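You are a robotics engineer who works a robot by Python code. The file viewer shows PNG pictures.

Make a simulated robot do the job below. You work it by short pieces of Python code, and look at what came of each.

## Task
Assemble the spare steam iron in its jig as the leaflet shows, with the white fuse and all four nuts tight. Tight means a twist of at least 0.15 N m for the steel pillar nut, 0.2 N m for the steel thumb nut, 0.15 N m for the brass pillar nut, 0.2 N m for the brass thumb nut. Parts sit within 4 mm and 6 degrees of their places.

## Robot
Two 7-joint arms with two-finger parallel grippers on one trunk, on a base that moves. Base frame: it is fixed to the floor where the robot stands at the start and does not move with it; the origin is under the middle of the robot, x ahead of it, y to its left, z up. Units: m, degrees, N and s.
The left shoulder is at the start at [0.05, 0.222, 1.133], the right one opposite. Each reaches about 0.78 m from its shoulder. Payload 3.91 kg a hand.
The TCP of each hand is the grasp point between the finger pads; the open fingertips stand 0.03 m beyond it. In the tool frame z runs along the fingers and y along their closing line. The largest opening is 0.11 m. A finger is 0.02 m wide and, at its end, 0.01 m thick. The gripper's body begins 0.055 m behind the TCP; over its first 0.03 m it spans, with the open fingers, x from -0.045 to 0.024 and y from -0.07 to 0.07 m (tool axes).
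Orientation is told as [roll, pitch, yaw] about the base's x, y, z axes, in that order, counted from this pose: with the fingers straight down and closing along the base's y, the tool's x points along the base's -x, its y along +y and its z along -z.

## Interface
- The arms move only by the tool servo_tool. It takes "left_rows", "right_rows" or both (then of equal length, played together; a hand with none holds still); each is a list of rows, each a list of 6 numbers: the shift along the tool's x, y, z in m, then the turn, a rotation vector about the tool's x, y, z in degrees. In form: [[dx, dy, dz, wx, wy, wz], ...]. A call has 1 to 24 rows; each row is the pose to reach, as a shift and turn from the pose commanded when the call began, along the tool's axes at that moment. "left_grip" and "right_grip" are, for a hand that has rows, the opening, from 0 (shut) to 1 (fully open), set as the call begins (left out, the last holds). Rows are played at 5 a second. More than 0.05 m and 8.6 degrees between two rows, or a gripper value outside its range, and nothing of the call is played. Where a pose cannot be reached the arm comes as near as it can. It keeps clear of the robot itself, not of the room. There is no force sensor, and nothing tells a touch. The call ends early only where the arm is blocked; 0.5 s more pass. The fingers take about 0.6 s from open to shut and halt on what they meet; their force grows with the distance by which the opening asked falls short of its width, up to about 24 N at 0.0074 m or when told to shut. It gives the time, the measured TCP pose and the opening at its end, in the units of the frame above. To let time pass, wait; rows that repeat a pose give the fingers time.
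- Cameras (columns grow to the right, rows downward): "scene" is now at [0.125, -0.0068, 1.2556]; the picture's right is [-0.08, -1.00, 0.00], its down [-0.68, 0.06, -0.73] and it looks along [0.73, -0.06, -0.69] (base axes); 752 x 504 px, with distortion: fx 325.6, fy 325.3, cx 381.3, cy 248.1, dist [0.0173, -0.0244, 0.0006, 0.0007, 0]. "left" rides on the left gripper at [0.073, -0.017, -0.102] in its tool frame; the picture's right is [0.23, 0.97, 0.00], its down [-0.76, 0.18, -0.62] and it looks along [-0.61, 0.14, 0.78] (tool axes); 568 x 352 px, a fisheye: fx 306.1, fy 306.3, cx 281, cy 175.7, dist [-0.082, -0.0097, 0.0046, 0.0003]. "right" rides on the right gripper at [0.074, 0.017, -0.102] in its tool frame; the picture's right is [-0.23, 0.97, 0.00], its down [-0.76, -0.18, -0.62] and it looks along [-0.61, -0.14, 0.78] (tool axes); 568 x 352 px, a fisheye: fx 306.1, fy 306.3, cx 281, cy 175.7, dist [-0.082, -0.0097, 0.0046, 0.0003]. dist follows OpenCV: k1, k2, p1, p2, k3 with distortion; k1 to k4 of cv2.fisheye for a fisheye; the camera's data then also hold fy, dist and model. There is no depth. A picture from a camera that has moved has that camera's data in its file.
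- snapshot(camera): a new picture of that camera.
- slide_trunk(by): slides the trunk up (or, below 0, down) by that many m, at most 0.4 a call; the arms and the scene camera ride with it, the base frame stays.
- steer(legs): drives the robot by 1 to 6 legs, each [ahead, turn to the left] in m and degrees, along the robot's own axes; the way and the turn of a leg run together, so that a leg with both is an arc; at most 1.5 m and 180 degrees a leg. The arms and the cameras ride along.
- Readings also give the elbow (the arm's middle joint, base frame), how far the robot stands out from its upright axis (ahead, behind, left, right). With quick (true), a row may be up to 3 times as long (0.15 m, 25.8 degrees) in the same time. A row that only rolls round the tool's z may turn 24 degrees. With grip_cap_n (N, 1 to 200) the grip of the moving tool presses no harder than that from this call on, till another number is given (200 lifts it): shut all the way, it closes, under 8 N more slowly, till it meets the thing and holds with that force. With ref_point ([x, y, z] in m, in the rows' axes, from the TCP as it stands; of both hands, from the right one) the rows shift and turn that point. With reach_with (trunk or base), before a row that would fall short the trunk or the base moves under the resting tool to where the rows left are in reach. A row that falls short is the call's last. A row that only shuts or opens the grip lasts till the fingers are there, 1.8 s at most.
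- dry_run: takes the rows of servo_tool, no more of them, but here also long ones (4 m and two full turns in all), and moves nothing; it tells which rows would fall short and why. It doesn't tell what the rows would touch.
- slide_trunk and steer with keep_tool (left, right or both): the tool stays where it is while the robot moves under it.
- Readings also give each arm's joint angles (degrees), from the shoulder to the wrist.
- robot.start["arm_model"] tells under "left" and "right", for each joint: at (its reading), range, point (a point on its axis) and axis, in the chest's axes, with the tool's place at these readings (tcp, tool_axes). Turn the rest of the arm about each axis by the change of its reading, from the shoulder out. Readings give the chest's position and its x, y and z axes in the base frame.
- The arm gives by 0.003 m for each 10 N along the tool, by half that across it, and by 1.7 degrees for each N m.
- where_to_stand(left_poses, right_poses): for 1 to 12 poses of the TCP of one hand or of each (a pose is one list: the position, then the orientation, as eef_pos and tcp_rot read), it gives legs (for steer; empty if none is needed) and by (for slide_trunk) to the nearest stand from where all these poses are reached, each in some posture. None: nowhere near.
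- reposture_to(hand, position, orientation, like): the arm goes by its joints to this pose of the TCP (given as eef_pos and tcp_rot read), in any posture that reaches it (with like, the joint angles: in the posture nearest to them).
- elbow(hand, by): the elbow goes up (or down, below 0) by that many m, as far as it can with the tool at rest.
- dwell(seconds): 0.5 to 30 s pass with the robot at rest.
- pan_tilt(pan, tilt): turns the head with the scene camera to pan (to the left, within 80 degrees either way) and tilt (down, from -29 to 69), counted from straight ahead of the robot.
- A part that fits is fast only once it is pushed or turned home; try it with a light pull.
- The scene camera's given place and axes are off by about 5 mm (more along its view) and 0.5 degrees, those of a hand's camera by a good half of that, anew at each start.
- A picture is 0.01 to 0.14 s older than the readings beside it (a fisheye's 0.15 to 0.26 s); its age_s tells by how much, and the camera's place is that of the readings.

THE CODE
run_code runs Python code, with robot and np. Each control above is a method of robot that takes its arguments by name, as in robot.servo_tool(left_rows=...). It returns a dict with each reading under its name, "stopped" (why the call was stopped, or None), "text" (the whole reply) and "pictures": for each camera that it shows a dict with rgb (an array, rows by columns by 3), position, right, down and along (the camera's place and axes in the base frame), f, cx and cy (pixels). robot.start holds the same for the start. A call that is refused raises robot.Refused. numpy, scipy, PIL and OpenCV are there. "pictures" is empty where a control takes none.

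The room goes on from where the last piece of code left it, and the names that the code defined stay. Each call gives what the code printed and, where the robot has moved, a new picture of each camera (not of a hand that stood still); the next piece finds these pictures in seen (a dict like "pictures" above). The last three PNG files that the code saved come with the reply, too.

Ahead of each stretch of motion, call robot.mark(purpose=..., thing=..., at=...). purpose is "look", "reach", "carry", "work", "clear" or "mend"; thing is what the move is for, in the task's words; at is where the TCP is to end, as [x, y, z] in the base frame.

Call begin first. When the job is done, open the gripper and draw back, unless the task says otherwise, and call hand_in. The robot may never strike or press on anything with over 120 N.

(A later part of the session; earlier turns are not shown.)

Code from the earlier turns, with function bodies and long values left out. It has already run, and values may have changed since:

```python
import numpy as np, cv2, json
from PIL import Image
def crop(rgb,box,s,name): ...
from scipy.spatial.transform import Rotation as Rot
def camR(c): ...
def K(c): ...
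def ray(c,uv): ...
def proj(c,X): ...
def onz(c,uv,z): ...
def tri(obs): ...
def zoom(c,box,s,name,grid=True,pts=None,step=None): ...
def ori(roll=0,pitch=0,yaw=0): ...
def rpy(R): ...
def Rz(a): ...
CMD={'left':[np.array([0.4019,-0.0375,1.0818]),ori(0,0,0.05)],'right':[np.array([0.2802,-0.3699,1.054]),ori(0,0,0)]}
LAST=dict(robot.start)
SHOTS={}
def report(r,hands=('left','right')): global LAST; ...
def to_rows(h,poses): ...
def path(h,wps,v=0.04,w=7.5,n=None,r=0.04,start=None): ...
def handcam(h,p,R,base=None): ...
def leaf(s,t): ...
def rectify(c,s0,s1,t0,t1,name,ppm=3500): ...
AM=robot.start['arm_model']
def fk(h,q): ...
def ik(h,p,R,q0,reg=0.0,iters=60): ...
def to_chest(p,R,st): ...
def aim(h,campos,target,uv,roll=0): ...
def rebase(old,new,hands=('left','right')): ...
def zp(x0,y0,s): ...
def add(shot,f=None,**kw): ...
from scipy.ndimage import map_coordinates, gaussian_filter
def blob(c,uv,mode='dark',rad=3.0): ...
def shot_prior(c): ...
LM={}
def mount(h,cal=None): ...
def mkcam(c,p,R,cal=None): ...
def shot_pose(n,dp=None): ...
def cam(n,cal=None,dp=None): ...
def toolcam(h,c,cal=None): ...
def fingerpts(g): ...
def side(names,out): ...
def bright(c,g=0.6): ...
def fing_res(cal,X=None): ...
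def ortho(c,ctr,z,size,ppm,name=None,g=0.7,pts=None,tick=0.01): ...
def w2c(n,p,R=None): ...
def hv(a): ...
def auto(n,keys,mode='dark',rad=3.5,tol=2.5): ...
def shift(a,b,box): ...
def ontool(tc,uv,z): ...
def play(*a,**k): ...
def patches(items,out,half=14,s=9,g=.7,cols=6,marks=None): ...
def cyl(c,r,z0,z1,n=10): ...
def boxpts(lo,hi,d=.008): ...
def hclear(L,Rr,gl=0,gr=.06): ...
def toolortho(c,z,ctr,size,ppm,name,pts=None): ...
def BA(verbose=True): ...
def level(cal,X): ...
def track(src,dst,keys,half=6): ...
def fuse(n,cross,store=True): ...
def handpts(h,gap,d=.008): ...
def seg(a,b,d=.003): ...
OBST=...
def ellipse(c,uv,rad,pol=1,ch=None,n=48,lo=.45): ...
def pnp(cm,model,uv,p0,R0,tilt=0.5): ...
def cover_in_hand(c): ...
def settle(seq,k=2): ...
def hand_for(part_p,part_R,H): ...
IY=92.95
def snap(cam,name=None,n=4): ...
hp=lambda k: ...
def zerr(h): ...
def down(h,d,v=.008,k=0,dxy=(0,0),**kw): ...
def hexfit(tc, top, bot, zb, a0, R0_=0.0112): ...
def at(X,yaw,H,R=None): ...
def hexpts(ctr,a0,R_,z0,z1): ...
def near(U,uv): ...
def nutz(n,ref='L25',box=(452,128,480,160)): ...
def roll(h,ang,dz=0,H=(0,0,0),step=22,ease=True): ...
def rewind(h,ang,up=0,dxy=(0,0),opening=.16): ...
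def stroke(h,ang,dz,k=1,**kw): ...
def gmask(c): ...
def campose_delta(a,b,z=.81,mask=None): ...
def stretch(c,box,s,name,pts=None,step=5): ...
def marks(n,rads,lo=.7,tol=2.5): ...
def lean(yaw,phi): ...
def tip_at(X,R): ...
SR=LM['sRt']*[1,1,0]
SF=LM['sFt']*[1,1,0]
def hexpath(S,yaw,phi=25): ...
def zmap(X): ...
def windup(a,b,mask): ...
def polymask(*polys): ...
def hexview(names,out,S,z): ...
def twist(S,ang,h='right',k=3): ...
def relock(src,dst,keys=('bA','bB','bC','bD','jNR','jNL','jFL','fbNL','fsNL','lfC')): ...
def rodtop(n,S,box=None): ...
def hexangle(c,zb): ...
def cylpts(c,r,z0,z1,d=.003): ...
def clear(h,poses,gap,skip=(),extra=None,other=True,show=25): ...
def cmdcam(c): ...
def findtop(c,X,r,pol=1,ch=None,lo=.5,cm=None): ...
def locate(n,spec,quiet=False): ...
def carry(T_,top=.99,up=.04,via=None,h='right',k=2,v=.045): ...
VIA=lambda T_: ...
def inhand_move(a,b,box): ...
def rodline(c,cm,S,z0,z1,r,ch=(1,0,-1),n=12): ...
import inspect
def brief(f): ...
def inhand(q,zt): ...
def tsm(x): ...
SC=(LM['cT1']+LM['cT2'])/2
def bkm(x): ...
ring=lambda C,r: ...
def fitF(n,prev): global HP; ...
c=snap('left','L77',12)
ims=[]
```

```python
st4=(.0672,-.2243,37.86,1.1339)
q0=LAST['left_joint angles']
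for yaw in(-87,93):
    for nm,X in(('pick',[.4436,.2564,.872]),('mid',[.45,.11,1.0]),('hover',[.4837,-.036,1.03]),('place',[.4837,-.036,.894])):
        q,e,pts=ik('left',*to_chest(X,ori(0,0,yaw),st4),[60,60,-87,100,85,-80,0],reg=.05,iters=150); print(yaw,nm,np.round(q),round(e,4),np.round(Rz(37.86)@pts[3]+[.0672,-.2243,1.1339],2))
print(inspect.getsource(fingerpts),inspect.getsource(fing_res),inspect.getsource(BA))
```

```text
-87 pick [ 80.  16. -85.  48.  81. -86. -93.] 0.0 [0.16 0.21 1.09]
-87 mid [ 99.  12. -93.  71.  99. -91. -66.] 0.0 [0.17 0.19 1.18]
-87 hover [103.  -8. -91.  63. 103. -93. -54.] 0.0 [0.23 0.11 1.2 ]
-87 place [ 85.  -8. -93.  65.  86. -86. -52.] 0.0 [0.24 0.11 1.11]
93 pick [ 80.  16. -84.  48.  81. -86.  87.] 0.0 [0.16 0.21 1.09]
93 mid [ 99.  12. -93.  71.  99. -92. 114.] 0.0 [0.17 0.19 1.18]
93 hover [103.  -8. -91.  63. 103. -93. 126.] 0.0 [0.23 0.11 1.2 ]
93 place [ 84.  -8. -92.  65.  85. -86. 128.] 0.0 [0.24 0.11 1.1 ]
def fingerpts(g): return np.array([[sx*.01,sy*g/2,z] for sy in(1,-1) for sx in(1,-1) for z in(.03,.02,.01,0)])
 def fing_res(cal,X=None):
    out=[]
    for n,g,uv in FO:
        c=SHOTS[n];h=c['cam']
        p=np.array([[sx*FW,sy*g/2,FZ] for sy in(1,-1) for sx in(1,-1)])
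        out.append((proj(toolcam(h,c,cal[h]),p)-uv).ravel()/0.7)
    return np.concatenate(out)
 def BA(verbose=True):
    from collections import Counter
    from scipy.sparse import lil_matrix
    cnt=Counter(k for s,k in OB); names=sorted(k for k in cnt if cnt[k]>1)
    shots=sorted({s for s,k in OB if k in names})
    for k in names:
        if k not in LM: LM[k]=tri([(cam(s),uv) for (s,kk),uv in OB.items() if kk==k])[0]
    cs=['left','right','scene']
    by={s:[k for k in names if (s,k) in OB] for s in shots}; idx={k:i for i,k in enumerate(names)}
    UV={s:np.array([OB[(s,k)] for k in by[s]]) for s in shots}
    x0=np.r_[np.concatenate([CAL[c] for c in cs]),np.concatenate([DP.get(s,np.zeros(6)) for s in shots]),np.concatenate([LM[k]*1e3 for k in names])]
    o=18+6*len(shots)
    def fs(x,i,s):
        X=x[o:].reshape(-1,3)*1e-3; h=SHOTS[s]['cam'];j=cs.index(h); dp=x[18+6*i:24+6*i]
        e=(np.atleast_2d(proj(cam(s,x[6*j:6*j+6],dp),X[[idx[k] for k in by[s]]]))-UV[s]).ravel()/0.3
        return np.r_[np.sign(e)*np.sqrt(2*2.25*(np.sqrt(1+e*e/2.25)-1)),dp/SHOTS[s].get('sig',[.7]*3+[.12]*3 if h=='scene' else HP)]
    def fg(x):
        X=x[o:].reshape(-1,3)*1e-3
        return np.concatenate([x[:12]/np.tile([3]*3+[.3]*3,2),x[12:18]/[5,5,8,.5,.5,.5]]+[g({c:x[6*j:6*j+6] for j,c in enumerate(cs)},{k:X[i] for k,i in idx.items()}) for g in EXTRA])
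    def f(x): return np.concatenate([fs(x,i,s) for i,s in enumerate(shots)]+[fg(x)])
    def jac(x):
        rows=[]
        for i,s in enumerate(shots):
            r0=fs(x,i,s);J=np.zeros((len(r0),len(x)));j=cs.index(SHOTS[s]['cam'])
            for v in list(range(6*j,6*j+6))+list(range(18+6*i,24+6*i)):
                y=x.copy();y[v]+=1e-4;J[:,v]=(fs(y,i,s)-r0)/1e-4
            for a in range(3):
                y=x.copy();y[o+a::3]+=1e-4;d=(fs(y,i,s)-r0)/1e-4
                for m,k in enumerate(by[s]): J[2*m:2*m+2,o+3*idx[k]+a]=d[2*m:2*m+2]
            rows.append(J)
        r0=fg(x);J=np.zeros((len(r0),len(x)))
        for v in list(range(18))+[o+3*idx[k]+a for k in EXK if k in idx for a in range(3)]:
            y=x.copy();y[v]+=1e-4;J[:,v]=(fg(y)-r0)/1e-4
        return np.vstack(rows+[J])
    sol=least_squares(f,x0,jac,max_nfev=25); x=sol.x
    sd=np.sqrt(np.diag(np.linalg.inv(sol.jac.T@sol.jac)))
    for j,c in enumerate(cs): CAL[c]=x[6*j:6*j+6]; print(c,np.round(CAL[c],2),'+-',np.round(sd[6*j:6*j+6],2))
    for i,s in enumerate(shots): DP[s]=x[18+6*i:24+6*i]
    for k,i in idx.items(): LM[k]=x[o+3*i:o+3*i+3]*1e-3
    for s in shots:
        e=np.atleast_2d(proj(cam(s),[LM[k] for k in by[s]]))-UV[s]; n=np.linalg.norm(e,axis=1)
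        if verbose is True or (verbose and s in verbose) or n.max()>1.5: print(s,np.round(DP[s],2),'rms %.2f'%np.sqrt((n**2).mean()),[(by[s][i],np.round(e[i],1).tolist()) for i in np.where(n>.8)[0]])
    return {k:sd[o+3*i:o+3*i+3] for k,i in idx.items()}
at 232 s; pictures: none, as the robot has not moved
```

```python
def look_pose(h,campos,target,uv,R0):
    c=toolcam(h,SHOTS['R77' if h=='right' else 'L77']); a=ray(c,uv); a=R0@a; d=np.array(target)-campos; d/=np.linalg.norm(d)
    ax=np.cross(a,d); ang=np.arctan2(np.linalg.norm(ax),a@d); R=Rot.from_rotvec(ax/np.linalg.norm(ax)*ang).as_matrix()@R0
    return np.array(campos)-R@c['position'],R,np.degrees(ang)
tg=np.array([.484,-.04,.92])
best=None
for cp in([.57,-.27,1.05],[.53,-.28,1.05],[.60,-.25,1.06]):
  for uv in((400,90),(440,85)):
    for y0 in(3,25):
        p_,R_,ang=look_pose('right',np.array(cp),tg,uv,ori(0,0,y0))
        q,e,pts=ik('right',*to_chest(p_,R_,st4),LAST['right_joint angles'],reg=.05,iters=150)
        cm=mkcam(SHOTS['R77'],p_,R_)
        U=proj(cm,np.array([np.r_[SR[:2],1.0],np.r_[SF[:2],1.0],np.r_[SR[:2],.86],np.r_[SF[:2],.86],LM['jNR'],LM['jFR'],LM['jFL']]))
        print(cp,uv,y0,'ang',round(ang),np.round(p_,3),'z',np.round(R_[:,2],2),np.round(q),round(e,3),np.round(U).astype(int).tolist())
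```

```text
[0.57, -0.27, 1.05] (400, 90) 3 ang 57 [ 0.567 -0.192  0.951] z [-0.61  0.43 -0.66] [  74.   68.  -79.   87.  -47.   85. -162.] 0.0 [[490, 101], [467, 67], [373, 103], [320, 83], [216, -8], [189, 166], [368, 177]]
[0.57, -0.27, 1.05] (400, 90) 25 ang 46 [ 0.579 -0.183  0.96 ] z [-0.49  0.42 -0.76] [  78.   68.  -79.   90.  -55.   83. -171.] 0.0 [[485, 130], [473, 92], [370, 93], [325, 59], [252, -53], [174, 103], [344, 162]]
[0.57, -0.27, 1.05] (440, 85) 3 ang 50 [ 0.575 -0.205  0.942] z [-0.55  0.35 -0.76] [  78.   68.  -83.   88.  -54.   87. -158.] 0.0 [[525, 103], [505, 68], [413, 96], [362, 72], [258, -23], [227, 147], [405, 170]]
[0.57, -0.27, 1.05] (440, 85) 25 ang 38 [ 0.59  -0.194  0.952] z [-0.41  0.35 -0.84] [  81.   68.  -82.   91.  -61.   83. -166.] 0.0 [[520, 130], [510, 90], [411, 87], [366, 51], [290, -62], [215, 90], [384, 155]]
[0.53, -0.28, 1.05] (400, 90) 3 ang 52 [ 0.547 -0.2    0.954] z [-0.48  0.51 -0.71] [  70.   76.  -75.  101.  -52.   74. -156.] 0.0 [[490, 107], [471, 88], [372, 92], [320, 79], [211, -16], [191, 165], [365, 157]]
[0.53, -0.28, 1.05] (400, 90) 25 ang 41 [ 0.559 -0.192  0.964] z [-0.35  0.49 -0.8 ] [  75.   76.  -76.  104.  -61.   73. -163.] 0.0 [[483, 135], [470, 111], [372, 84], [325, 56], [248, -60], [177, 105], [347, 143]]
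[0.53, -0.28, 1.05] (440, 85) 3 ang 45 [ 0.554 -0.213  0.946] z [-0.42  0.42 -0.8 ] [  73.   76.  -77.  102.  -59.   77. -151.] 0.0 [[525, 108], [508, 88], [413, 86], [362, 69], [252, -29], [230, 150], [404, 150]]
[0.53, -0.28, 1.05] (440, 85) 25 ang 33 [ 0.569 -0.204  0.957] z [-0.28  0.42 -0.87] [  77.   76.  -78.  105.  -67.   75. -157.] 0.0 [[519, 133], [507, 109], [413, 78], [366, 49], [285, -68], [218, 95], [388, 136]]
[0.6, -0.25, 1.06] (400, 90) 3 ang 59 [ 0.581 -0.182  0.955] z [-0.7   0.33 -0.63] [  81.   59.  -88.   74.  -44.   95. -163.] 0.0 [[491, 93], [458, 49], [378, 112], [321, 88], [221, 5], [190, 167], [379, 193]]
[0.6, -0.25, 1.06] (400, 90) 25 ang 48 [ 0.594 -0.17   0.962] z [-0.58  0.31 -0.75] [  84.   59.  -87.   77.  -51.   92. -175.] 0.0 [[488, 125], [469, 73], [372, 103], [324, 63], [254, -42], [176, 101], [349, 179]]
[0.6, -0.25, 1.06] (440, 85) 3 ang 53 [ 0.591 -0.194  0.947] z [-0.64  0.23 -0.73] [  85.   59.  -91.   75.  -50.   96. -162.] 0.0 [[527, 97], [497, 49], [417, 105], [363, 76], [264, -11], [228, 146], [413, 186]]
[0.6, -0.25, 1.06] (440, 85) 25 ang 41 [ 0.606 -0.181  0.955] z [-0.5   0.25 -0.83] [  87.   59.  -89.   78.  -58.   92. -171.] 0.0 [[523, 126], [507, 72], [412, 96], [366, 54], [294, -52], [216, 86], [387, 172]]
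at 232 s; pictures: none, as the robot has not moved
```

```python
OBST['fusein']=cylpts(LM['cU'],.006,.836,.852)
pO,RO,ang=look_pose('right',np.array([.55,-.305,1.06]),tg,(410,92),ori(0,0,10)); print(pO,ang)
p,R=CMD['right']; st=(p+[0,0,.0045],R)
sR=path('right',[(p+[.004,0,.04],R),(p+[.05,-.02,.10],R),([.575,-.17,.975],Rot.from_rotvec(Rot.from_matrix(RO@R.T).as_rotvec()*.6).as_matrix()@R),(pO,RO)],v=.04,r=.03,start=st,n=17)
SHM=LM['shM'].copy(); d=LM['shF']-LM['shR']; sy=np.degrees(np.arctan2(d[1],d[0])); print(sy)
RS=lean(sy-180,-7)
GS=tip_at([SHM[0],SHM[1]+.002,.8404+.0028],RS); HS=(GS[0]+[0,0,.018],RS)
pl,Rl=CMD['left']; Rm=Rot.from_rotvec(Rot.from_matrix(RS@Rl.T).as_rotvec()*.6).as_matrix()@Rl
sL=path('left',[([.36,.11,.975],Rm),(HS[0]+[-.005,-.01,.05],RS),HS],v=.035,w=6,r=.04,n=17)
m=clear('right',sR,.022,skip=('fusein',)); m2=clear('left',sL,.046); r=play(left=sL,right=sR,dry=True)
print(max(np.linalg.norm(a[0]-b[0]) for a,b in zip(sL[:-1],sL[1:])),max(np.degrees(Rot.from_matrix(a[1].T@b[1]).magnitude()) for a,b in zip(sL[:-1],sL[1:])),max(np.degrees(Rot.from_matrix(a[1].T@b[1]).magnitude()) for a,b in zip(sR[:-1],sR[1:])))
```

```text
[ 0.5654 -0.2241  0.9646] 49.2828298486082
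93.17935659353307
clearance mm,row {'pillarS': (14, 0), 'pillarB': (14, 0), 'tstat': (4, 0)}
clearance mm,row {'shell': (12, 16)}
17 rows; every row is in reach
0.02898505896680215 4.936267072713256 4.8460688760375055
at 232 s; pictures: scene
```

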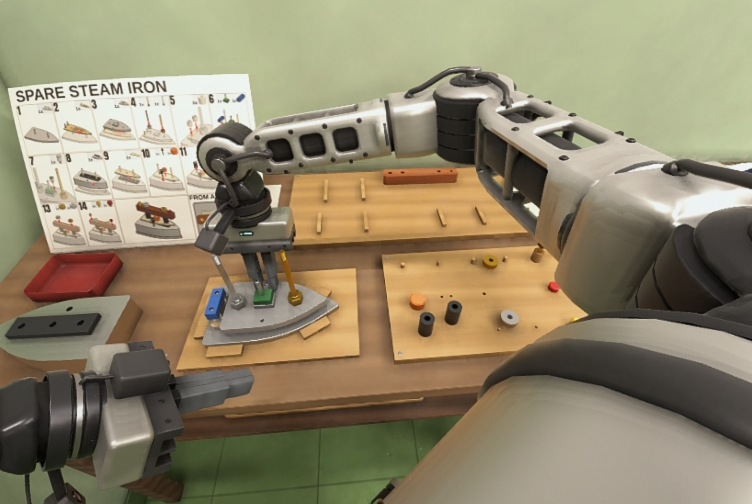

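```python
robot.mark(purpose='clear',thing='white fuse',at=st[0].tolist())
play(right=[(p+[0,0,.003],R),st],rg=.2)
sR=path('right',[(p+[.004,0,.04],R),(p+[.05,-.02,.10],R),([.575,-.17,.975],Rot.from_rotvec(Rot.from_matrix(RO@R.T).as_rotvec()*.6).as_matrix()@R),(pO,RO)],v=.04,r=.03,n=14)
sL=path('left',[([.36,.11,.975],Rm),(HS[0]+[-.005,-.01,.05],RS),HS],v=.035,w=6,r=.04,n=14)
robot.mark(purpose='reach',thing='shell',at=HS[0].tolist())
play(left=settle(sL,3),right=settle(sR,3),lg=.44)
c=snap('left','L78',8); cm=cmdcam(c)
zoom(bright(c,.8),(150,0,420,230),4,'a.png',pts=proj(cm,[LM[k] for k in('shR','shM','shF','shS')]))
c=snap('right','R78',10); zoom(bright(c,.7),(230,0,520,200),4,'b.png',pts=proj(cmdcam(c),[np.r_[SR[:2],.9455],np.r_[SF[:2],.9455],LM['jNR'],LM['jFR'],LM['jFL'],LM['jNL'],LM['cU']+[0,0,.016]]))
```

```text
t=232.4 right: cmd [ 0.5144 -0.0345  0.8689] err mm [-1.6  0.2  0.9] deg [ 0.4  0.  -0.1] gap 0.0218 q [83.3, 31.6, -94.6, 85.1, -85.0, 81.5, -92.4]
t=235.8 left: cmd [0.4434 0.262  0.891 ] err mm [-0.2 -0.1 -2.1] deg [-0.2  0.3  0.2] gap 0.0479 q [83.8, 14.7, -88.9, 40.1, 93.5, -86.5, -99.6]
t=235.8 right: cmd [ 0.5654 -0.2241  0.9646] err mm [ 1.3 -0.9  0.3] deg [ 0.2  0.2 -0.2] gap 0.0218 q [75.4, 77.5, -78.1, 97.4, -51.9, 80.5, -163.6]
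at 236 s; pictures: scene, right, left, a.png, b.png
```

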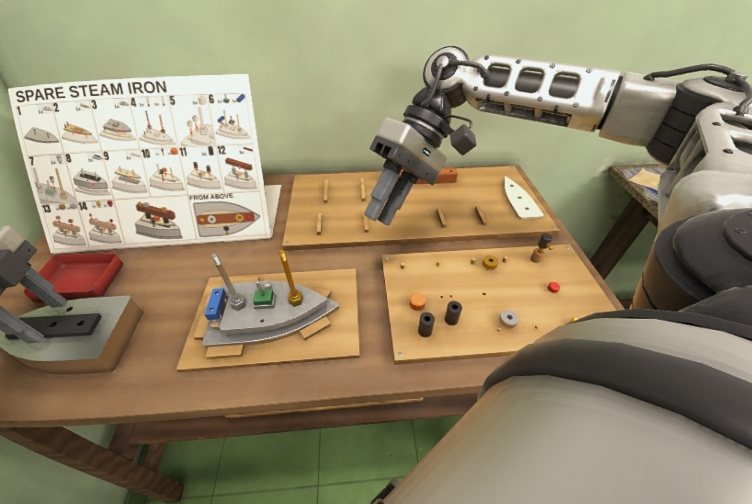

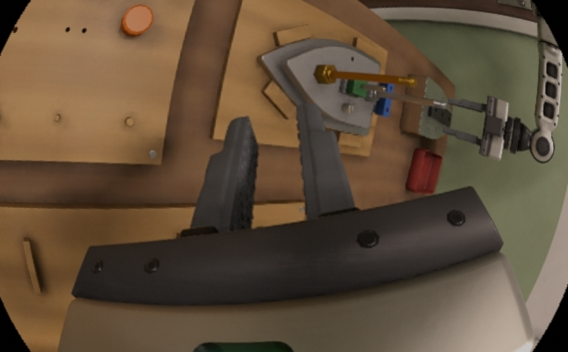

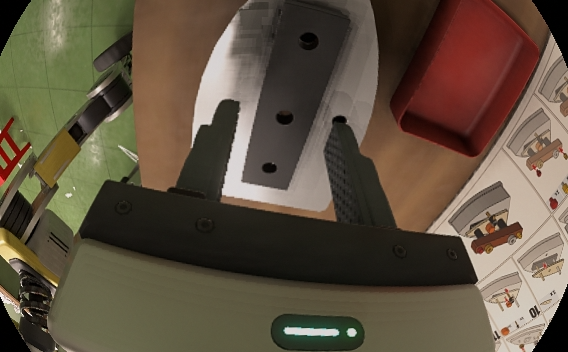

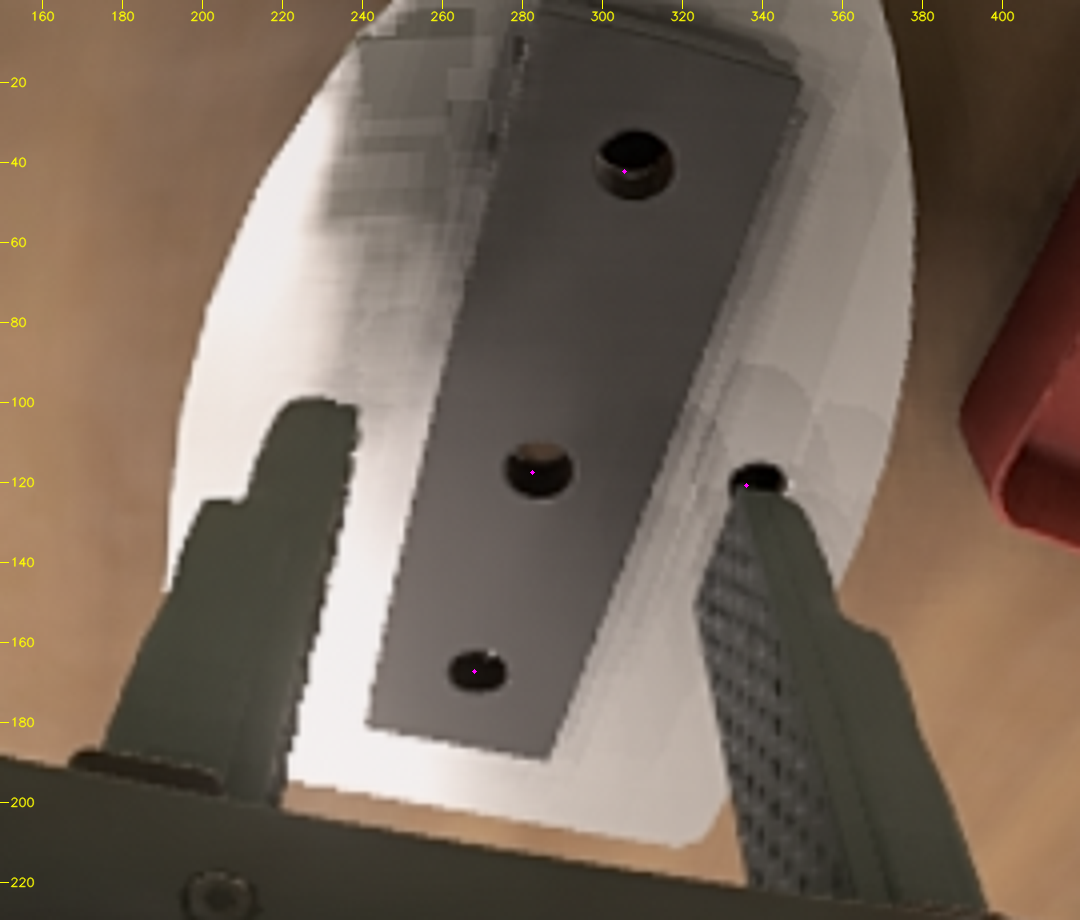

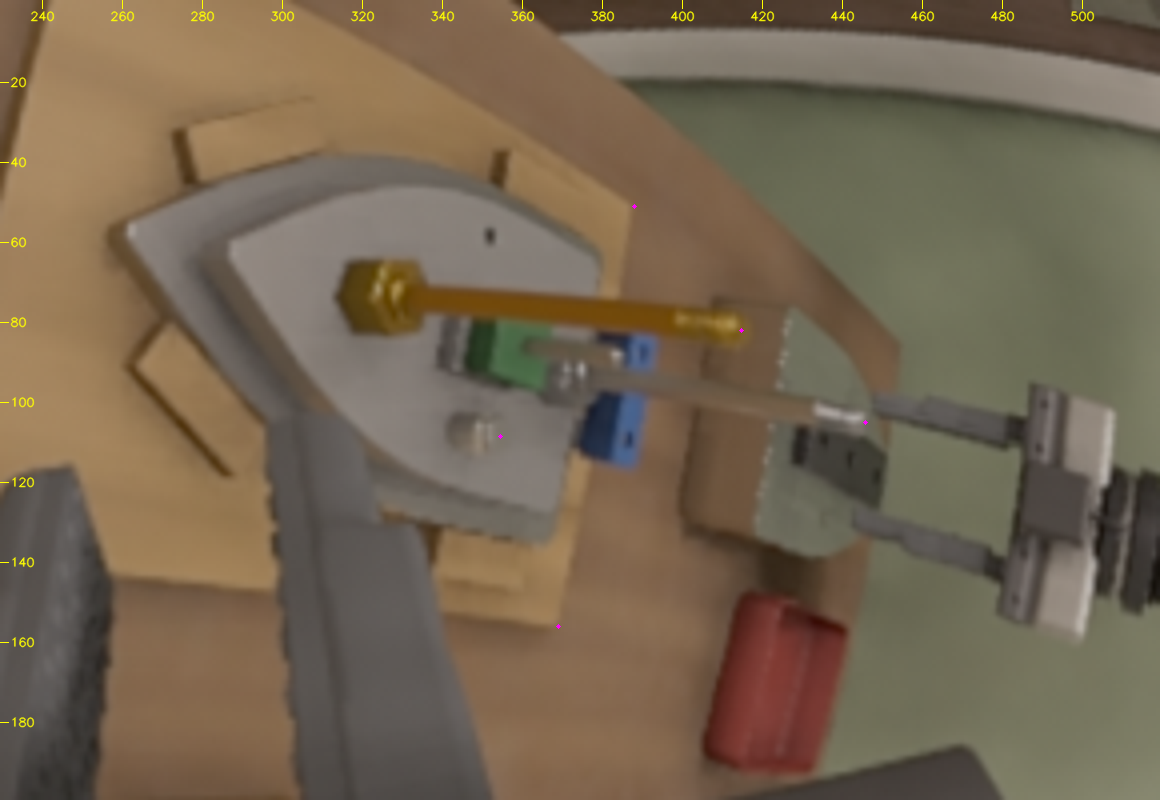

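```python
c=SHOTS['L78']
SHU={'shF':ellipse(c,(308,40.5),9.4,lo=.75),'shM':ellipse(c,(284,116.7),8,lo=.7),'shR':ellipse(c,(268.8,167.2),6.5,lo=.6)}; print(SHU)
cm=cmdcam(c)
for z in(.8494,.8514):
    Y={k:onz(cm,u,z) for k,u in SHU.items()}; d=Y['shF']-Y['shR']
    print(z,{k:np.round((Y[k]-LM[k])*1e3,1) for k in Y},np.linalg.norm(d)*1e3,np.linalg.norm(Y['shM']-Y['shR'])*1e3,np.degrees(np.arctan2(d[1],d[0])),np.linalg.norm(SR-SF)*1e3)
    E=[onz(cm,u,z) for u in((241,180.7),(286.8,189.3),(349.7,19.5))]; print('width',np.linalg.norm(E[0]-E[1])*1e3,'len',np.linalg.norm(E[2]-E[1])*1e3)
an=np.linspace(0,2*np.pi,16,endpoint=False)
zoom(bright(c,.6),(290,22,326,58),20,'a.png',pts=proj(cm,ring(Y['shF'],.00425)),step=2)
```

```text
{'shF': array([308.1125,  40.9794]), 'shM': array([284.4289, 117.1576]), 'shR': array([268.8559, 167.5577])}
0.8494 {'shF': array([ 0.9,  1.1, -0. ]), 'shM': array([ 0.9,  0.6, -0. ]), 'shR': array([0.5, 0. , 0.1])} 87.24830352417324 40.07260967393467 92.91100261198848 86.5041332199491
width 31.686624852653125 len 121.45483617850056
0.8514 {'shF': array([0.5, 1.7, 2. ]), 'shM': array([0.5, 1.9, 2. ]), 'shR': array([0.1, 1.9, 2.1])} 85.99843253055923 39.498551606937475 92.91100261198851 86.5041332199491
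width 31.232699771142702 len 119.7149412964002
at 236 s; pictures: a.png
```

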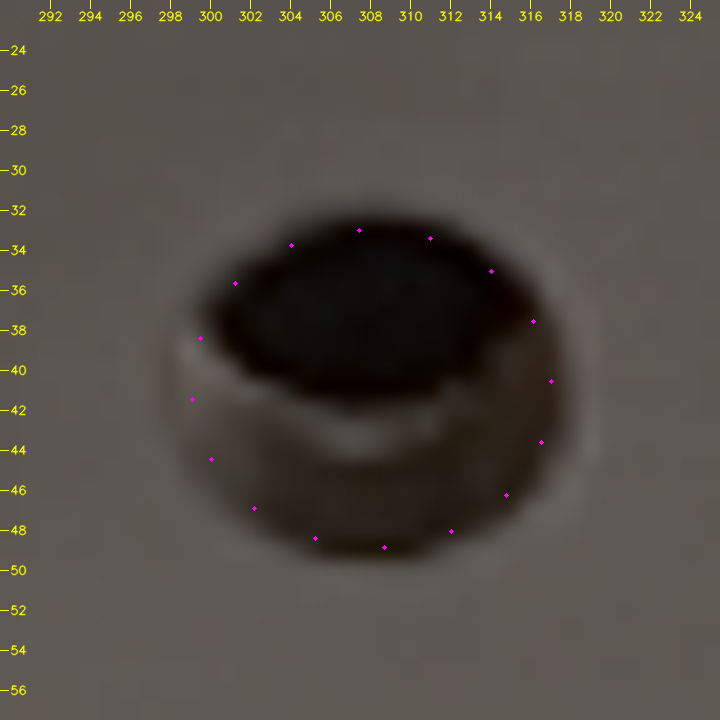

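```python
G2=(GS[0]+[.0007,.0014,.0005],Rz(-.25)@RS)
robot.mark(purpose='reach',thing='shell',at=G2[0].tolist())
play(left=settle(path('left',[G2],v=.008),1))
play(left=[G2]*3,lg=0)
c=snap('left','L79',10); cm=cmdcam(c)
zoom(bright(c,.7),(200,0,400,230),4,'a.png')
c=snap('right','R79',8); zoom(bright(c,.7),(400,70,480,150),10,'b.png')
```

```text
t=236.9 left: cmd [0.4441 0.2634 0.8735] err mm [ 0.2 -2.  -1.5] deg [-0.1  0.2 -0.2] gap 0.0479 q [82.1, 13.8, -88.8, 38.1, 92.8, -85.1, -101.4]
t=237.9 left: cmd [0.4441 0.2634 0.8735] err mm [ 0.3 -2.1 -1.6] deg [-0.1  0.1 -0.2] gap 0.0319 q [82.0, 13.9, -88.8, 38.3, 92.7, -84.9, -101.3]
at 238 s; pictures: scene, left, a.png, b.png
```

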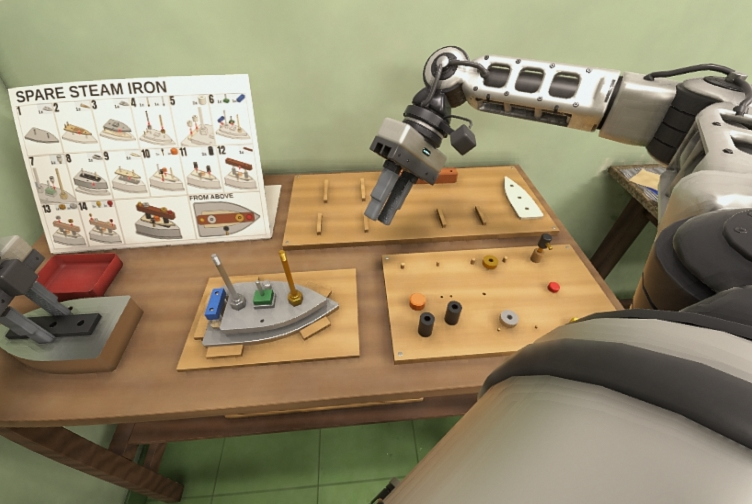

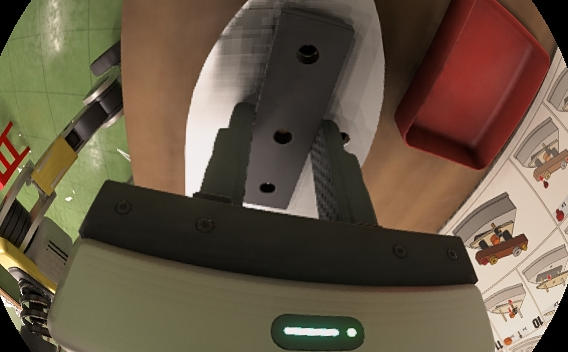

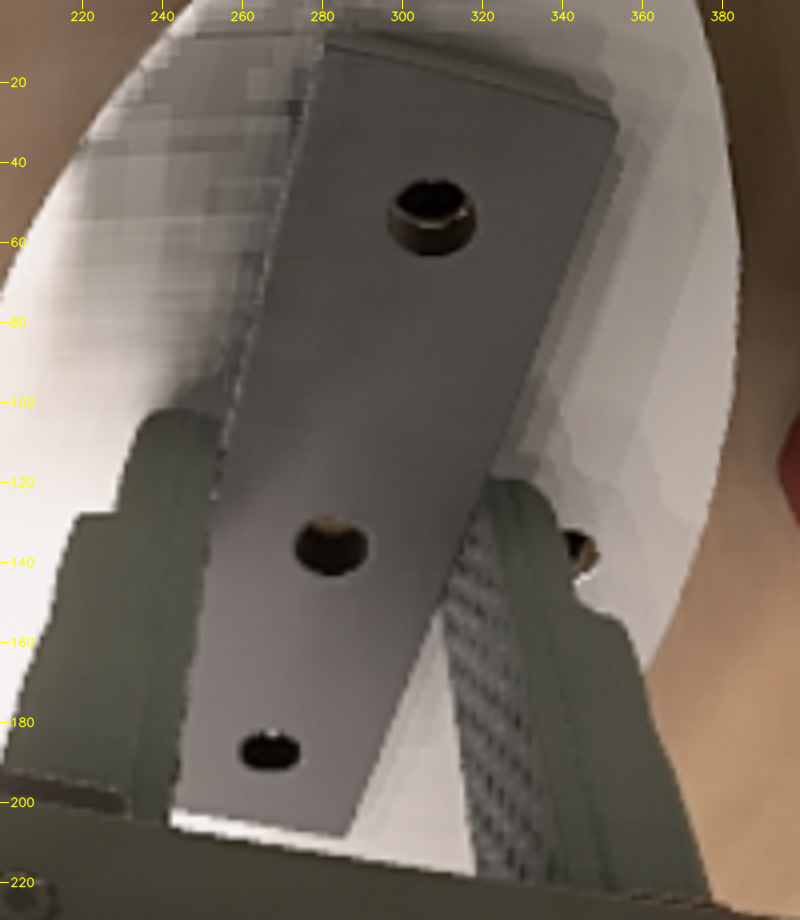

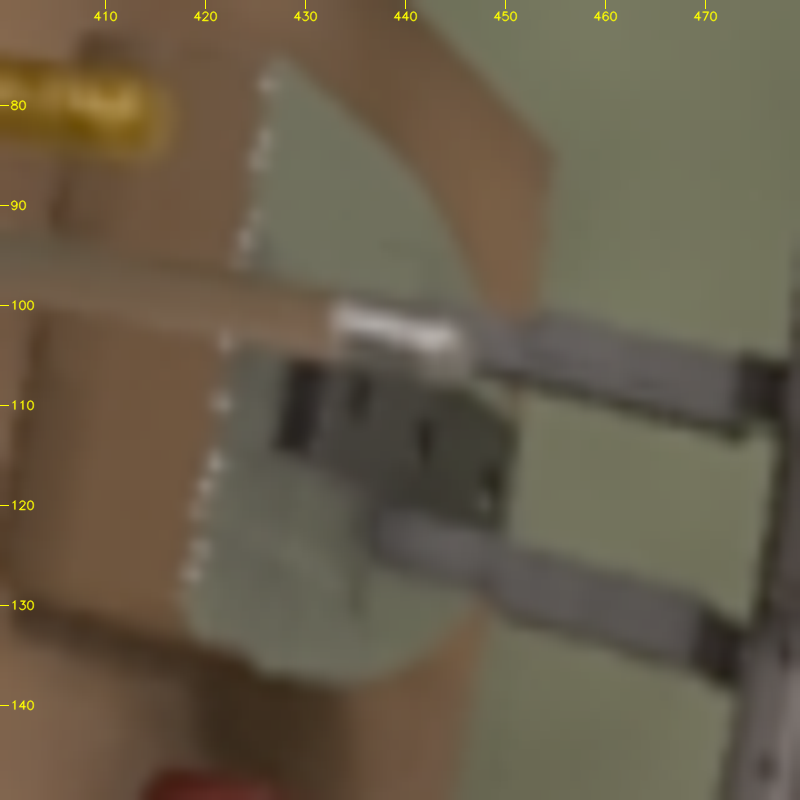

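```python
c=SHOTS['L79']
def shellholes(c): return {'shF':ellipse(c,(307.5,53.7),10.3,lo=.8),'shM':ellipse(c,(282.3,135.7),8.4,lo=.7),'shR':ellipse(c,(267,187.5),6.5,lo=.6)}
SHU=shellholes(c); print(SHU); cm=cmdcam(c)
from scipy.optimize import brentq
zf=brentq(lambda z:np.linalg.norm(onz(cm,SHU['shF'],z)-onz(cm,SHU['shR'],z))-.0865,.84,.86); print('z',zf)
Y={k:onz(cm,u,zf) for k,u in SHU.items()}; p,R=CMD['left']
SHH={k:R.T@(v-p) for k,v in Y.items()}; print({k:np.round(v*1e3,2) for k,v in SHH.items()})
d=Y['shF']-Y['shR']; sy=np.degrees(np.arctan2(d[1],d[0])); print(sy); UPS=R.T@np.array([0,0,1.]); RSP=R.copy()
OBST.pop('shell',None)
robot.mark(purpose='carry',thing='shell',at=[.4837,-.04,.897])
play(left=[(p+[0,0,z],R) for z in(.003,.010,.020,.026,.027)])
c=snap('left','L80',4); q=shellholes(c); print({k:np.round(q[k]-SHU[k],2) for k in q})
```

```text
{'shF': array([307.6371,  54.188 ]), 'shM': array([282.3527, 136.1401]), 'shR': array([266.8659, 187.587 ])}
z 0.8495808657551808
{'shF': array([44.35, -0.21, 18.63]), 'shM': array([-1.97, -0.02, 24.32]), 'shR': array([-41.5 ,   0.15,  29.17])}
93.17254977179921
t=239.3 left: cmd [0.4441 0.2634 0.9005] err mm [-0.9 -0.3 -2.2] deg [-0.1  0.1 -0.1] gap 0.0319 q [84.2, 14.8, -88.7, 40.1, 93.5, -86.9, -100.2]
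{'shF': array([-0.17, -0.21]), 'shM': array([-0.13,  0.45]), 'shR': array([0.04, 0.01])}
at 239 s; pictures: scene, left
```

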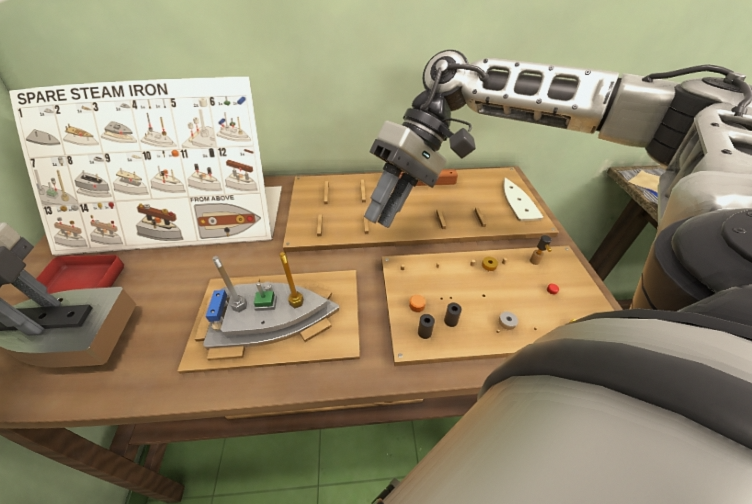

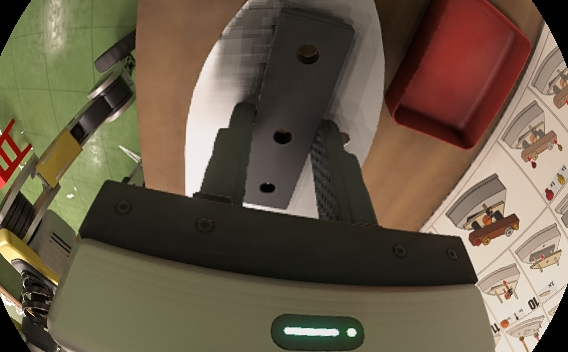

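```python
PMID=(SR+SF)/2+[.0002,0,0]; HM=(SHH['shF']+SHH['shR'])/2
turn=(IY-180)-sy; print(turn)
Rt=lambda s:Rz(turn*s)@RSP
T_=at(np.r_[PMID[:2],.9645],0,HM,Rt(1)); print(T_[0])
# shell's outline in the hand
ax_=np.r_[hv(sy)[:2],0]; lt=np.array([ax_[1],-ax_[0],0]); c0=Y['shM']
out=[(-.086,.052),(-.02,.052),(.0,.051),(.025,.046),(.05,.037),(.075,.024),(.109,0)]
SHP=[]
for s_ in(1,-1):
    for (a0,b0),(a1,b1) in zip([(-.086,0)]+out[:-1],out):
        for f in np.linspace(0,1,8):
            for z in np.linspace(-.0524,-.009,6): SHP.append(ax_*(a0+(a1-a0)*f)+lt*s_*(b0+(b1-b0)*f)+[0,0,z])
SHP=np.array(SHP)@RSP+SHH['shM']
p,R=CMD['left']; zt=1.04
seq=path('left',[([.444,.255,.98],Rt(.05)),([.45,.20,zt],Rt(.30)),([.462,.11,zt],Rt(.62)),([.478,.01,zt],Rt(.92)),(np.r_[T_[0][:2],zt-.002],Rt(1)),(T_[0]+[0,0,.025],Rt(1)),T_],v=.035,w=7.8,r=.022)
seq=settle(seq,3)
m=clear('left',seq,.032,extra=SHP,show=60); r=play(left=seq,dry=True)
print([ (np.round(a[0],3).tolist(),round(rpy(a[1])[2])) for a in seq[-14:]])
```

```text
-180.2225497717992
[ 0.4832 -0.0409  0.9884]
clearance mm,row {'pillarS': (18, 19), 'pillarB': (18, 23), 'tstat': (52, 27)}
31 rows; left hand would fall short: row 13, 14, 15, 16, 17, 18, 19, 20, 21, 22, 23, 24 (row 13: joint 7 at its end (1 is at the shoulder); short by 0.026 m and 17.0 degrees; another posture of the arm reaches the last pose; with reach_with the robot looks for a place from which the rows are in reach)
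[([0.465, 0.092, 1.04], 152), ([0.467, 0.078, 1.04], 144), ([0.469, 0.064, 1.04], 136), ([0.472, 0.05, 1.04], 129), ([0.474, 0.036, 1.04], 121), ([0.476, 0.022, 1.04], 114), ([0.478, 0.006, 1.04], 106), ([0.481, -0.021, 1.039], 98), ([0.483, -0.041, 1.029], 93), ([0.483, -0.041, 0.995], 93), ([0.483, -0.041, 0.988], 93), ([0.483, -0.041, 0.988], 93), ([0.483, -0.041, 0.988], 93), ([0.483, -0.041, 0.988], 93)]
at 239 s; pictures: scene
```

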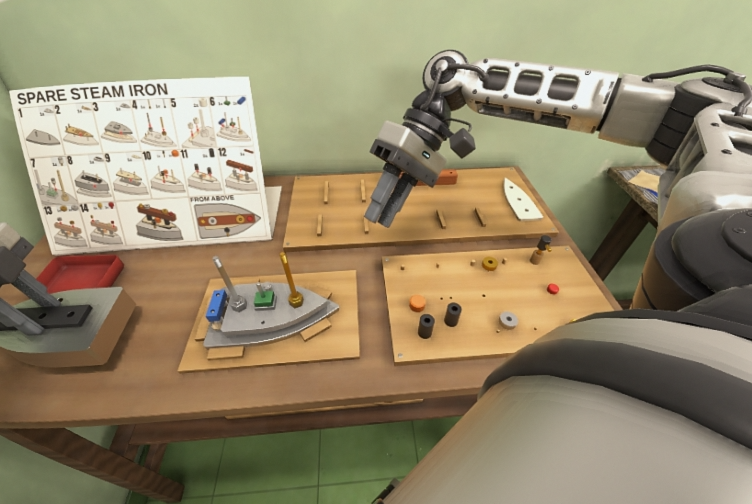

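```python
turn=(IY+180)-sy; print(turn)
T_=at(np.r_[PMID[:2],.9645],0,HM,Rt(1)); print(T_[0])
seq=path('left',[([.444,.255,.98],Rt(.05)),([.45,.20,zt],Rt(.30)),([.462,.11,zt],Rt(.62)),([.478,.01,zt],Rt(.92)),(np.r_[T_[0][:2],zt-.002],Rt(1)),(T_[0]+[0,0,.025],Rt(1)),T_],v=.026,w=7.8,r=.02)
seq=settle(seq,3)
m=clear('left',seq,.032,extra=SHP,show=60); r=play(left=seq,dry=True)
if m>=10 and 'every row' in r['text']:
    play(left=seq)
    c=snap('left','L81',10); q=shellholes(c); print({k:np.round(q[k]-SHU[k],2) for k in q})
    stretch(c,(288,35,328,75),20,'a.png',step=2)
    c=snap('right','R81',12); zoom(bright(c,.7),(330,10,530,170),6,'b.png',pts=proj(cmdcam(c),[T_[0]+T_[1]@SHH[k] for k in SHH]))
```

```text
179.7774502282008
[ 0.4832 -0.0409  0.9884]
clearance mm,row {'pillarS': (18, 20), 'pillarB': (18, 24), 'tstat': (52, 28)}
32 rows; every row is in reach
t=246.3 left: cmd [ 0.4832 -0.0409  0.9884] err mm [-0.2 -0.6  0.8] deg [-0.2 -0.  -0.3] gap 0.0319 q [99.2, -11.0, -94.8, 64.9, 95.7, -92.3, 129.9]
{'shF': array([ 0.39, -0.83]), 'shM': array([0.98, 0.81]), 'shR': array([0.44, 0.08])}
at 246 s; pictures: scene, left, a.png, b.png
```

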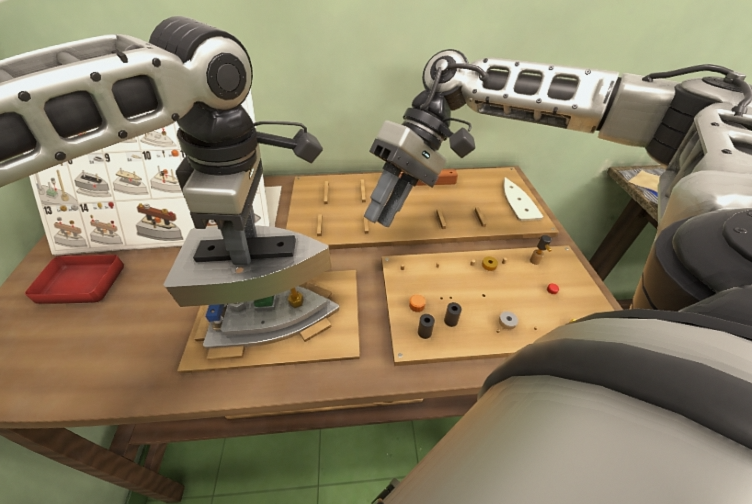

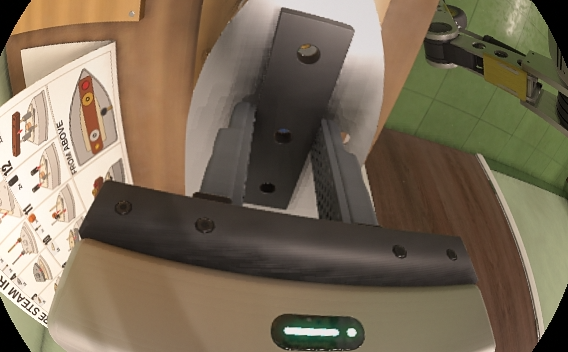

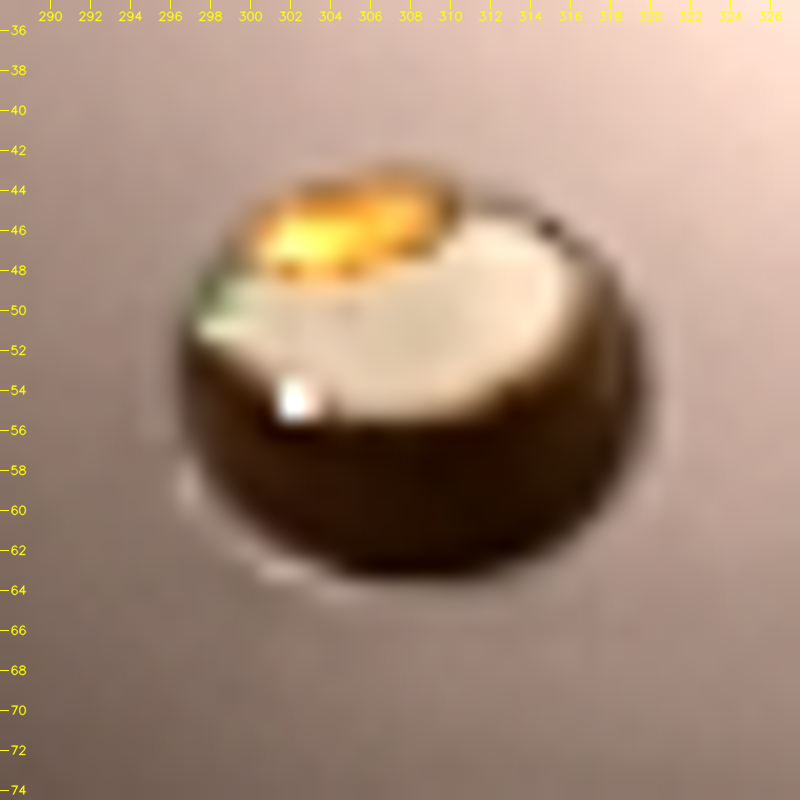

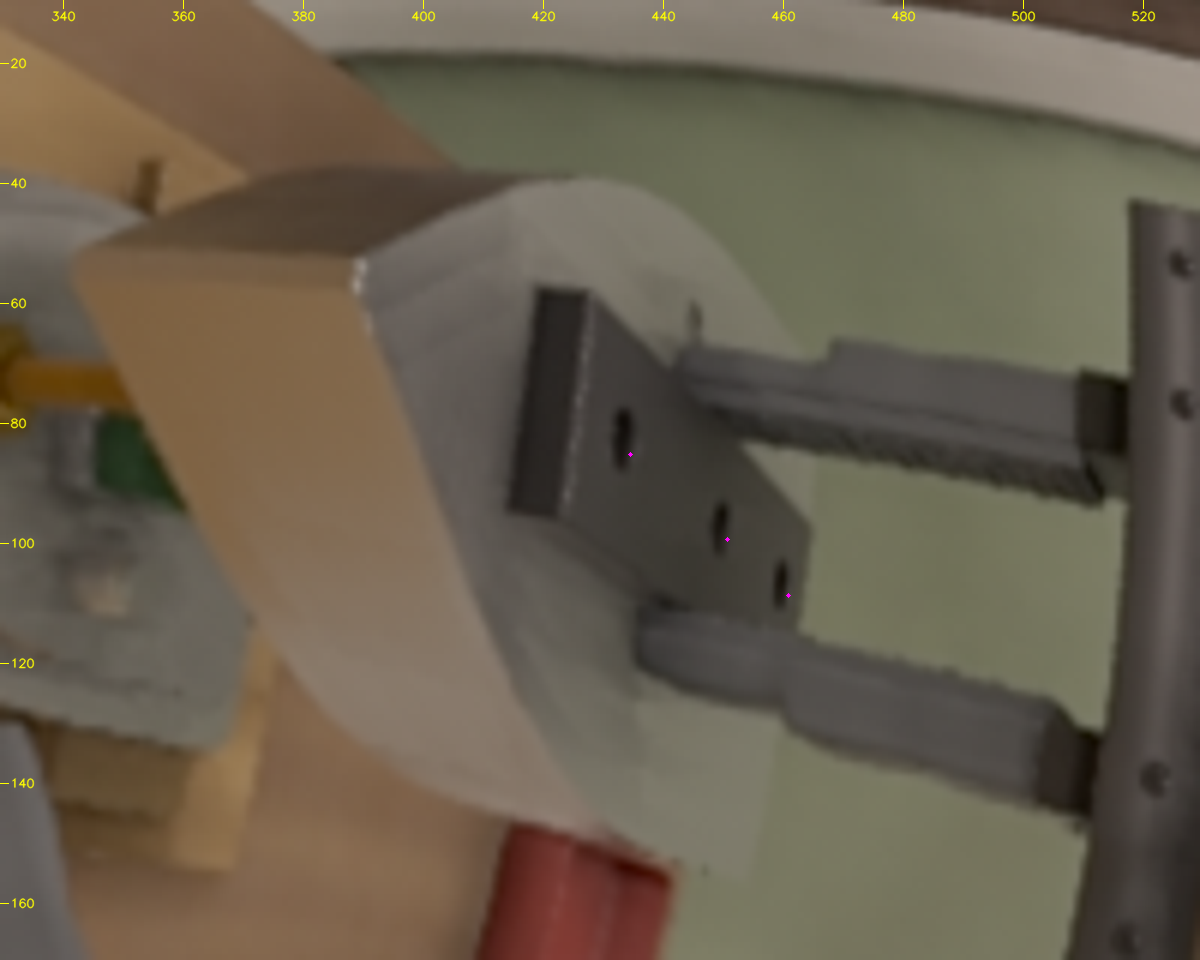

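```python
A_,B_=SHOTS['R78'],SHOTS['R81']
print('static shift',shift(A_,B_,(250,10,335,100)),shift(A_,B_,(130,5,235,165)))
cm=cmdcam(A_)
def rod2(c,cm,S,z0,z1,r,ch):
    g=c['f32']@np.array(ch,np.float32); U=proj(cm,np.array([[S[0],S[1],z] for z in np.linspace(z0,z1,14)]))
    t=U[-1]-U[0];t/=np.linalg.norm(t);nn=np.array([-t[1],t[0]])
    rp=r/np.linalg.norm(np.array([S[0],S[1],z0])-cm['position'])*306; o=np.arange(-rp-4.5,rp+4.5,.05)
    v=np.mean([map_coordinates(g,[u[1]+o*nn[1],u[0]+o*nn[0]],order=3) for u in U],0); d=np.abs(np.gradient(v))
    a=o[o<-1][d[o<-1].argmax()];b=o[o>0][d[o>0].argmax()]
    return round((a+b)/2,2),round((b-a)/rp*r*1e3,2),np.round(nn,2)
print('brass',rod2(A_,cm,SF,.90,.925,.00375,(0,0,1)),rod2(A_,cm,SF,.87,.89,.00375,(0,0,1)))
print('steel',rod2(A_,cm,SR,.885,.912,.00375,(-1,0,1)),rod2(A_,cm,SR,.915,.93,.00375,(1,-1,0)))
hq={}
for k,u in(('shF',(433.2,82.5)),('shM',(449.3,97.5)),('shR',(459.5,106.8))):
    g=B_['f32'].mean(2); x0,y0=int(u[0])-3,int(u[1])-8; sub=g[y0:y0+17,x0:x0+8]; w=np.clip(np.median(sub)-sub-4,0,None); yy,xx=np.mgrid[:17,:8]; hq[k]=np.array([x0+(w*xx).sum()/w.sum(),y0+(w*yy).sum()/w.sum()])
    S_={'shF':SF,'shR':SR,'shM':SC}[k]; pr=proj(cm,np.r_[S_[:2],.9645]); print(k,hq[k],hq[k]-pr,'per mm x',proj(cm,np.r_[S_[:2],.9645]+[.001,0,0])-pr,'y',proj(cm,np.r_[S_[:2],.9645]+[0,.001,0])-pr,'z',proj(cm,np.r_[S_[:2],.9655])-pr)
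stretch(A_,(390,68,460,118),14,'a.png',pts=proj(cm,[np.r_[S_[:2],z] for S_ in(SF,SR) for z in(.92,.93,.9455)]),step=2)
cl=cmdcam(SHOTS['L81']); stretch(SHOTS['L81'],(288,28,328,68),20,'b.png',step=2,pts=proj(cl,np.vstack([ring(np.r_[SF[:2],.9455],.003),ring(T_[0]+T_[1]@SHH['shF'],.00455)])))
s=snap('scene','S81',12); zoom(s,(190,225,330,330),7,'c.png')
```

```text
static shift [ 0.8187 -2.6442] [-0.2775 -0.7913]
brass (np.float64(0.12), np.float64(6.81), array([-0.11,  0.99])) (np.float64(0.27), np.float64(6.85), array([-0.08,  1.  ]))
steel (np.float64(-1.75), np.float64(4.2), array([-0.17,  0.99])) (np.float64(0.43), np.float64(7.34), array([-0.19,  0.98]))
shF [433.3391  82.2612] [-1.2659 -2.8261] per mm x [-0.1744  1.1397] y [0.4033 0.4069] z [1.0615 0.1788]
shM [449.5312  97.0976] [-1.1681 -3.031 ] per mm x [-0.1548  0.9938] y [0.2828 0.3107] z [0.9069 0.1887]
shR [459.6384 106.8096] [-1.3435 -1.7648] per mm x [-0.1402  0.8904] y [0.2158 0.256 ] z [0.8013 0.1845]
at 246 s; pictures: a.png, b.png, c.png
```

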